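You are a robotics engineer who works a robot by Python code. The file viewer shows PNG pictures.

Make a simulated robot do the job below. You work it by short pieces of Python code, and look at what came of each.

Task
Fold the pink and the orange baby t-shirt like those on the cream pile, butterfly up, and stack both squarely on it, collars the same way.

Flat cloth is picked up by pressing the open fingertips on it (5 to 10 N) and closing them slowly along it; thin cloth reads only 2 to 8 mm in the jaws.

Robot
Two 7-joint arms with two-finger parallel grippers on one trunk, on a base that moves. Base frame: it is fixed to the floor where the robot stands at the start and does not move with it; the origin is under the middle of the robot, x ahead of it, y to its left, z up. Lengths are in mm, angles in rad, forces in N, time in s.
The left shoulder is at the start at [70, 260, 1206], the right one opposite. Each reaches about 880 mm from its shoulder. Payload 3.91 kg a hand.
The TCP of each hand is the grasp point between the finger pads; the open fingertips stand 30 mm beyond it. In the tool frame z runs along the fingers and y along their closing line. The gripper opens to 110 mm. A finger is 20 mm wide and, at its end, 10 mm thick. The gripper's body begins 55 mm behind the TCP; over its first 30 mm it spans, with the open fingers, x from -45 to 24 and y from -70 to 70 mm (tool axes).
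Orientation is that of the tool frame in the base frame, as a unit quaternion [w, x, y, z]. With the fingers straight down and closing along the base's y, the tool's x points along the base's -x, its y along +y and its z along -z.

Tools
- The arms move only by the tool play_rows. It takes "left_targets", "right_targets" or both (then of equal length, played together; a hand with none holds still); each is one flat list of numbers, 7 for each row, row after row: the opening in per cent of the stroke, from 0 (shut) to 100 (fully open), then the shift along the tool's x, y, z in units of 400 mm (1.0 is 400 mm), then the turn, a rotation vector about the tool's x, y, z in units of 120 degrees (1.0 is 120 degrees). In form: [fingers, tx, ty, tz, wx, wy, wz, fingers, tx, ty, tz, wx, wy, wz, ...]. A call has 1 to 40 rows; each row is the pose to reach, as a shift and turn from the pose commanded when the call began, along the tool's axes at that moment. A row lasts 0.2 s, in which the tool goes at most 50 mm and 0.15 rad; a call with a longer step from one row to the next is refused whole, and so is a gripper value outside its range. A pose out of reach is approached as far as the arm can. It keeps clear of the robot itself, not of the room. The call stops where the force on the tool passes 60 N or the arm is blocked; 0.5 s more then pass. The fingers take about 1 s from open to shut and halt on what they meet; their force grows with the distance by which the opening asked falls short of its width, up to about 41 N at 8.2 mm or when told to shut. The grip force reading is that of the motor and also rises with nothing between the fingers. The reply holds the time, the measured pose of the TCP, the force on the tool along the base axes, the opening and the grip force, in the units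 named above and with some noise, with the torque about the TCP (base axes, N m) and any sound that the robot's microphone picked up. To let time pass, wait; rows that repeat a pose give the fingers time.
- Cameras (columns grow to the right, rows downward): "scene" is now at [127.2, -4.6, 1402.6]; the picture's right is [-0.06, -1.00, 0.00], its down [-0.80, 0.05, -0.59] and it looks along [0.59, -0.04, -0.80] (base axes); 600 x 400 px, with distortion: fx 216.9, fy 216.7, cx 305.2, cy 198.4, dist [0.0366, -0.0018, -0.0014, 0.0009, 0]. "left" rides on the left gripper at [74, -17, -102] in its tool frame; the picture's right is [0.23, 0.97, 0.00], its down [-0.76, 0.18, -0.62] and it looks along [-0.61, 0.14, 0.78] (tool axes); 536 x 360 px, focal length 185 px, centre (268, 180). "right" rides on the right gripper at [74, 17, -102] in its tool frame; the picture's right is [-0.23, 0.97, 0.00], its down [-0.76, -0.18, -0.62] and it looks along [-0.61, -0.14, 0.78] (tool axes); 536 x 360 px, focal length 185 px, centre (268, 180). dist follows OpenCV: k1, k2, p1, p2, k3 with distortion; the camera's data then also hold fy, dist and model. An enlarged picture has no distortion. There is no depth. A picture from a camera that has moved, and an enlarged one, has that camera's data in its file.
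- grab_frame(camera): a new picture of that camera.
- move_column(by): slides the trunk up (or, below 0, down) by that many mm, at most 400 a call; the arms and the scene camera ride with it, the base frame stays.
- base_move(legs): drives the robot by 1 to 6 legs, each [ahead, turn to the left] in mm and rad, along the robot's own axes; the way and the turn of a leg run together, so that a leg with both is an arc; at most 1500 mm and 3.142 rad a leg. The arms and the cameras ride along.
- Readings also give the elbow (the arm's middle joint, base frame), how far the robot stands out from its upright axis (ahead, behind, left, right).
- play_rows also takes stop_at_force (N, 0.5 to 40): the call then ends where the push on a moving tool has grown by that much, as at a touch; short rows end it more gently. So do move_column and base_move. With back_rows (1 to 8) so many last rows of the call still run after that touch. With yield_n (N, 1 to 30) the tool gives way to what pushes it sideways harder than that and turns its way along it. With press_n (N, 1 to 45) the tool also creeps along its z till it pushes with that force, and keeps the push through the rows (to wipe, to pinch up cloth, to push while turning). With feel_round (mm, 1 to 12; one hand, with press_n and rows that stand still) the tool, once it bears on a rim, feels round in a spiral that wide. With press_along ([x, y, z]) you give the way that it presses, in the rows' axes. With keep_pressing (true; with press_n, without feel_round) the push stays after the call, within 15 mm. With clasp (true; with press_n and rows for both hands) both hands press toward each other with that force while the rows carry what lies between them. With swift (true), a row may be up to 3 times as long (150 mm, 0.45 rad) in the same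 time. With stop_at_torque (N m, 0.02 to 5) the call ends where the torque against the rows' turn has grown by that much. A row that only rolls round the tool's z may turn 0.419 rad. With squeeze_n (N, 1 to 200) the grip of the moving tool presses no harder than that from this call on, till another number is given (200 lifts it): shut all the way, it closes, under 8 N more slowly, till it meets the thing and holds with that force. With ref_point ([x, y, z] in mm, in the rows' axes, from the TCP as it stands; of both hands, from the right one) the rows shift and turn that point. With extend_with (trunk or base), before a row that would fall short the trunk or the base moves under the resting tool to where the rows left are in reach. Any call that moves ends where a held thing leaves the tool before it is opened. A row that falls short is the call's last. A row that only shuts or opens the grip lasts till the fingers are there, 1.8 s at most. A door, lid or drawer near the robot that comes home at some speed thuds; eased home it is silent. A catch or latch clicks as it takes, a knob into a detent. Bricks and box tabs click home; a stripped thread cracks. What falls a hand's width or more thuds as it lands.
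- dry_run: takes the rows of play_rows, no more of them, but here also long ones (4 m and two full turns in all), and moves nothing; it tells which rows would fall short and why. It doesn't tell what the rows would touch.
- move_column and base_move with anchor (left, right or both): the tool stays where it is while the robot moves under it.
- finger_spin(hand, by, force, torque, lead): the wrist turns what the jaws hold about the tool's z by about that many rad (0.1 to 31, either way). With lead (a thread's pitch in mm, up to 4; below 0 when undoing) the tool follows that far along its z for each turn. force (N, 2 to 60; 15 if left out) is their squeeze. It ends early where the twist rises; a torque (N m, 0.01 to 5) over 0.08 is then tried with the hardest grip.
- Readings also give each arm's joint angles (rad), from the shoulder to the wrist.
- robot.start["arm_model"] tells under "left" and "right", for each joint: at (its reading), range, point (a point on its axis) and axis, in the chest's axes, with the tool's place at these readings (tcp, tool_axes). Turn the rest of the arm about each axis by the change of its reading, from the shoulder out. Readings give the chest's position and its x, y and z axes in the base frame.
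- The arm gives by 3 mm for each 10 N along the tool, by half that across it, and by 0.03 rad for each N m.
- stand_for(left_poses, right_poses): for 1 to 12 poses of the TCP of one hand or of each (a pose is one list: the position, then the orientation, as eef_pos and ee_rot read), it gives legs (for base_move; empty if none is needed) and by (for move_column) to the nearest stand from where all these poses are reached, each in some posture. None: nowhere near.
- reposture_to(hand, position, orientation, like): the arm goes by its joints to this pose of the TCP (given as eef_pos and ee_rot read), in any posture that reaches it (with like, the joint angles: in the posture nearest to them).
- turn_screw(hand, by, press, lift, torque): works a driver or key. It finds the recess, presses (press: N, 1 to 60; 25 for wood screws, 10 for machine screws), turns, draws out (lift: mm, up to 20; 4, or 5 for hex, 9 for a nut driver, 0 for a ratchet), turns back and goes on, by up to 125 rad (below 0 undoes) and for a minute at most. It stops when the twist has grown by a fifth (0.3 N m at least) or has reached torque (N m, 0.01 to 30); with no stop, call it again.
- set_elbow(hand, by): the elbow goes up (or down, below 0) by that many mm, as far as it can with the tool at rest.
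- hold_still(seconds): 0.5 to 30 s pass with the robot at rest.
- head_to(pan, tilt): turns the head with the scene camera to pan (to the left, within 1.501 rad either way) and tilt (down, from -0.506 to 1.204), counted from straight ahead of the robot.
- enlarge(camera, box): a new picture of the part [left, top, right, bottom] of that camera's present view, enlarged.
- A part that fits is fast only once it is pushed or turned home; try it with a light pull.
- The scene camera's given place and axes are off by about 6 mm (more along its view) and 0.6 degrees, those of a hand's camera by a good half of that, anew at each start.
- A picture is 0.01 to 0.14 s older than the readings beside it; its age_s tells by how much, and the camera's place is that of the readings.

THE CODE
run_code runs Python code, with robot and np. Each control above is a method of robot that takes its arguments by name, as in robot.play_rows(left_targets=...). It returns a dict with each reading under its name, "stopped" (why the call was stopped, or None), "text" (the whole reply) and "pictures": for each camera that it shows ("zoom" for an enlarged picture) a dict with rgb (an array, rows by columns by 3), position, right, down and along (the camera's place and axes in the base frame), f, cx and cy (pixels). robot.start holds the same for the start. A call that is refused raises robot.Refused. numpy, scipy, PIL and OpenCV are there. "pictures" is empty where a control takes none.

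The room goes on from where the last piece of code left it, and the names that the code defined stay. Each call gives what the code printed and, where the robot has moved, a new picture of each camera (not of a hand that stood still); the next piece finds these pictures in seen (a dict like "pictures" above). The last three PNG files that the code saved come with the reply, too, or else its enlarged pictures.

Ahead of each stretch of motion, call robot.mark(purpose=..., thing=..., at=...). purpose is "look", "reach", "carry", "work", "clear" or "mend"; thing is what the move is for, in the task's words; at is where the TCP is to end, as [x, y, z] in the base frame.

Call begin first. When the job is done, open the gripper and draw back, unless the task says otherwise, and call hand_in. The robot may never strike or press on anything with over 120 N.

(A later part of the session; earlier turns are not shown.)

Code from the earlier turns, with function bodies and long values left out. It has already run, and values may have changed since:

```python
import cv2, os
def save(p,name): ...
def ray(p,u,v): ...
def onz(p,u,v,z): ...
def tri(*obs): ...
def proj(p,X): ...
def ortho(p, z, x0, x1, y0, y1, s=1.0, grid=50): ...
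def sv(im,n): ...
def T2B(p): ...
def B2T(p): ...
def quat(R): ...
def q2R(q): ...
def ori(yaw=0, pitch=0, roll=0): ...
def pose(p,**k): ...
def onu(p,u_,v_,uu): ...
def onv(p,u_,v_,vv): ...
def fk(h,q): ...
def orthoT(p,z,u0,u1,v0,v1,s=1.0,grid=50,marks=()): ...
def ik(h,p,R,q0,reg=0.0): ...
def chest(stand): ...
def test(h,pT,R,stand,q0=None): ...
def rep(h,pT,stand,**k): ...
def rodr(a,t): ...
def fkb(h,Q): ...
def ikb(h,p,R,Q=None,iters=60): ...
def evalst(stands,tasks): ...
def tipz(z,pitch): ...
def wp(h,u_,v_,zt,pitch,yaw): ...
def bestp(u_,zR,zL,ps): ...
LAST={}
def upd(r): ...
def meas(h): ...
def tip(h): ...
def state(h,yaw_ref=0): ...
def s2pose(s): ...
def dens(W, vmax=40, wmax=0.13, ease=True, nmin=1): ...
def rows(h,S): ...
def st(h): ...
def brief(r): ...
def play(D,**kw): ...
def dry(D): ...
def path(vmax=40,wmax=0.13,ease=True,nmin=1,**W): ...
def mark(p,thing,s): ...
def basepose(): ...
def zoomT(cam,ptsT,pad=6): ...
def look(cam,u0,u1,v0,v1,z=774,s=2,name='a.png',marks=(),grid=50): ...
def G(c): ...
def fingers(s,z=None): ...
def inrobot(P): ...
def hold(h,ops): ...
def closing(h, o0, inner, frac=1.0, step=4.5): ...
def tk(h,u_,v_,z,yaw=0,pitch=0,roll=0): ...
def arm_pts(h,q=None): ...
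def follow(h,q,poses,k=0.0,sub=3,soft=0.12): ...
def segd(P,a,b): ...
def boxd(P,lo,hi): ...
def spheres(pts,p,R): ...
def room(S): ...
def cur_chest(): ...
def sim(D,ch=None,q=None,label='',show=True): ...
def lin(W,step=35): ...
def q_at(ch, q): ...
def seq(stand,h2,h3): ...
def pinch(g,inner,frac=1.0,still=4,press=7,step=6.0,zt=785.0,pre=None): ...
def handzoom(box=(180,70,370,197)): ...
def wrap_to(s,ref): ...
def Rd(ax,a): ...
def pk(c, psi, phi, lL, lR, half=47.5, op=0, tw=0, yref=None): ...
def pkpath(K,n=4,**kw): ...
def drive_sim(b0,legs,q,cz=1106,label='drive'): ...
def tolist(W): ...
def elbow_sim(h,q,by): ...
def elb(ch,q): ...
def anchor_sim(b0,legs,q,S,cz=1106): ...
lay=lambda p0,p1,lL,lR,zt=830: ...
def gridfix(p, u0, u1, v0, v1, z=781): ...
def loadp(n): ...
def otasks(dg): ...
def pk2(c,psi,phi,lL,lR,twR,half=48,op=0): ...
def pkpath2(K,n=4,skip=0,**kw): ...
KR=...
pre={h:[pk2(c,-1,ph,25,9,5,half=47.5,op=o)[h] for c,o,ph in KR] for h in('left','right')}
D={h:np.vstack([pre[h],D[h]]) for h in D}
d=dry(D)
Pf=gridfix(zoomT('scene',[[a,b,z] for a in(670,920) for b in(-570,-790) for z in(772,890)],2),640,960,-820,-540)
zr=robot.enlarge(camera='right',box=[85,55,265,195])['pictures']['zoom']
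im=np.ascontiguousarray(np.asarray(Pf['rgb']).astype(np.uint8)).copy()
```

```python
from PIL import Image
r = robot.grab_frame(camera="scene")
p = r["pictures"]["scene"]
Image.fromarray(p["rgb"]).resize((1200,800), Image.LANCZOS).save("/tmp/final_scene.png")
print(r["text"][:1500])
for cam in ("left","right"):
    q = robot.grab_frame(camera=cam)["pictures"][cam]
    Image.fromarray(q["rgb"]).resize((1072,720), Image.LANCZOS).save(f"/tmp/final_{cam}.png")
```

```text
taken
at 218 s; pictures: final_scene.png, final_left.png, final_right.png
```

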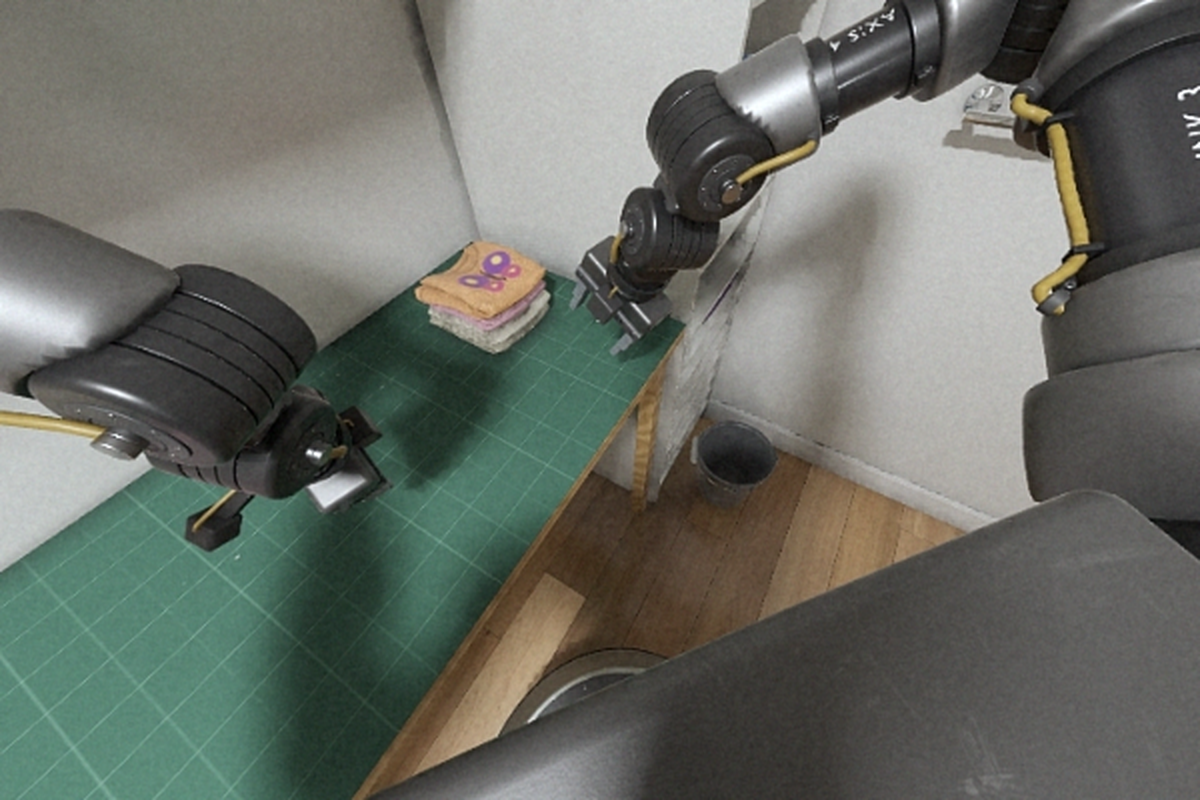

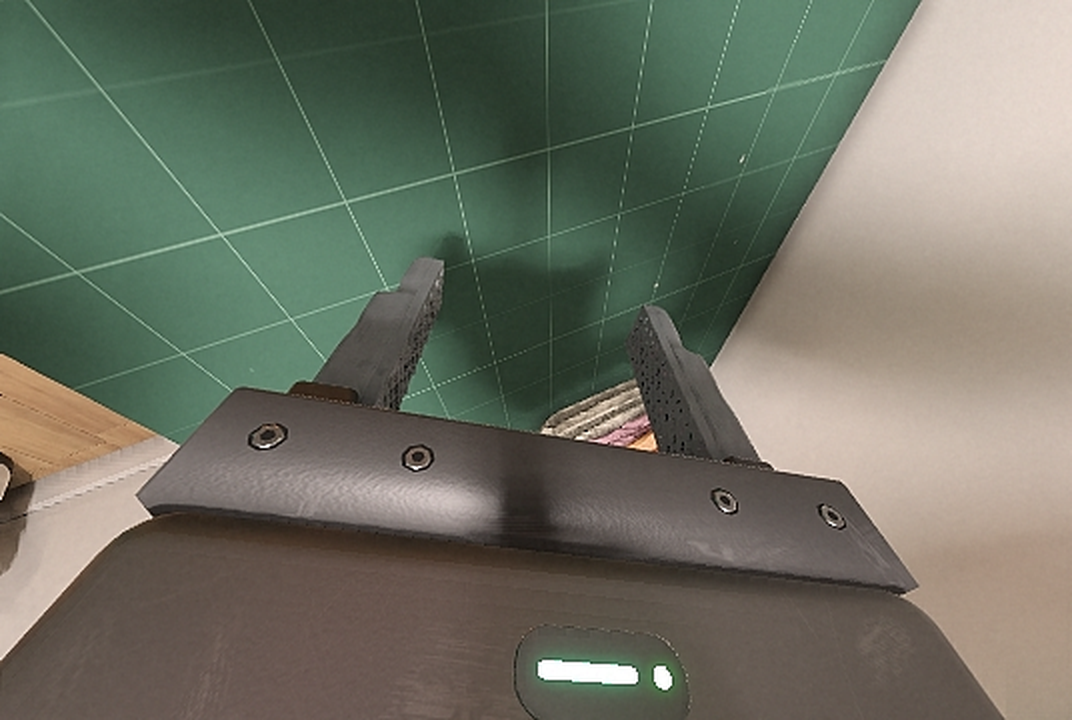

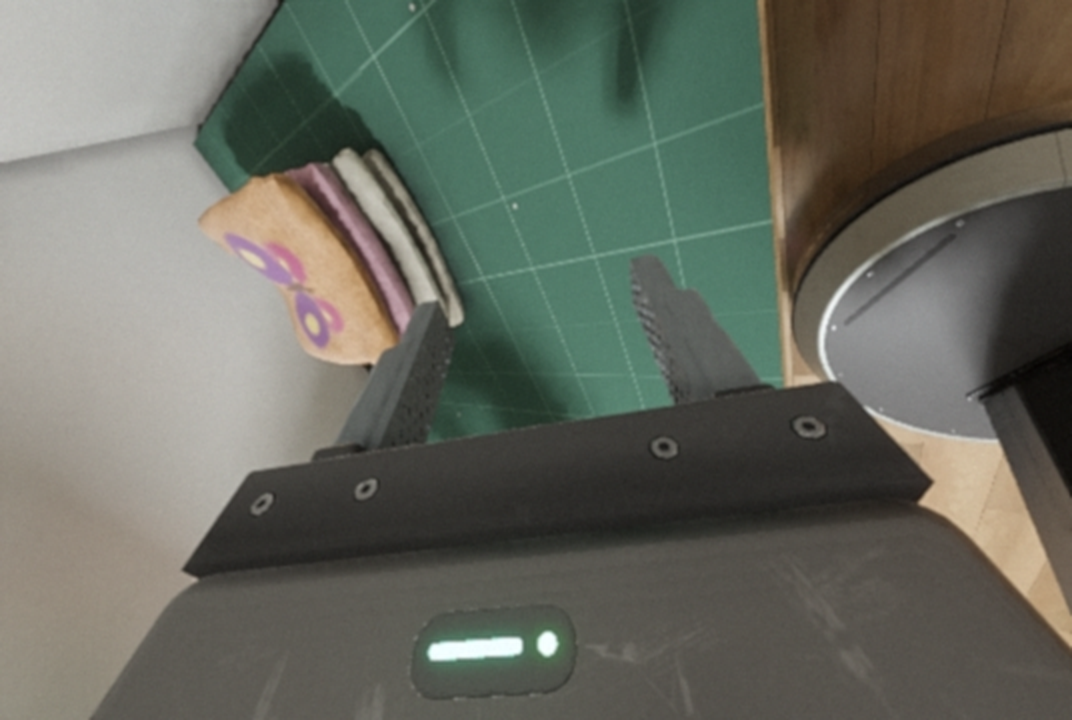

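Request:
hand_in()

```text
Handed in.
```

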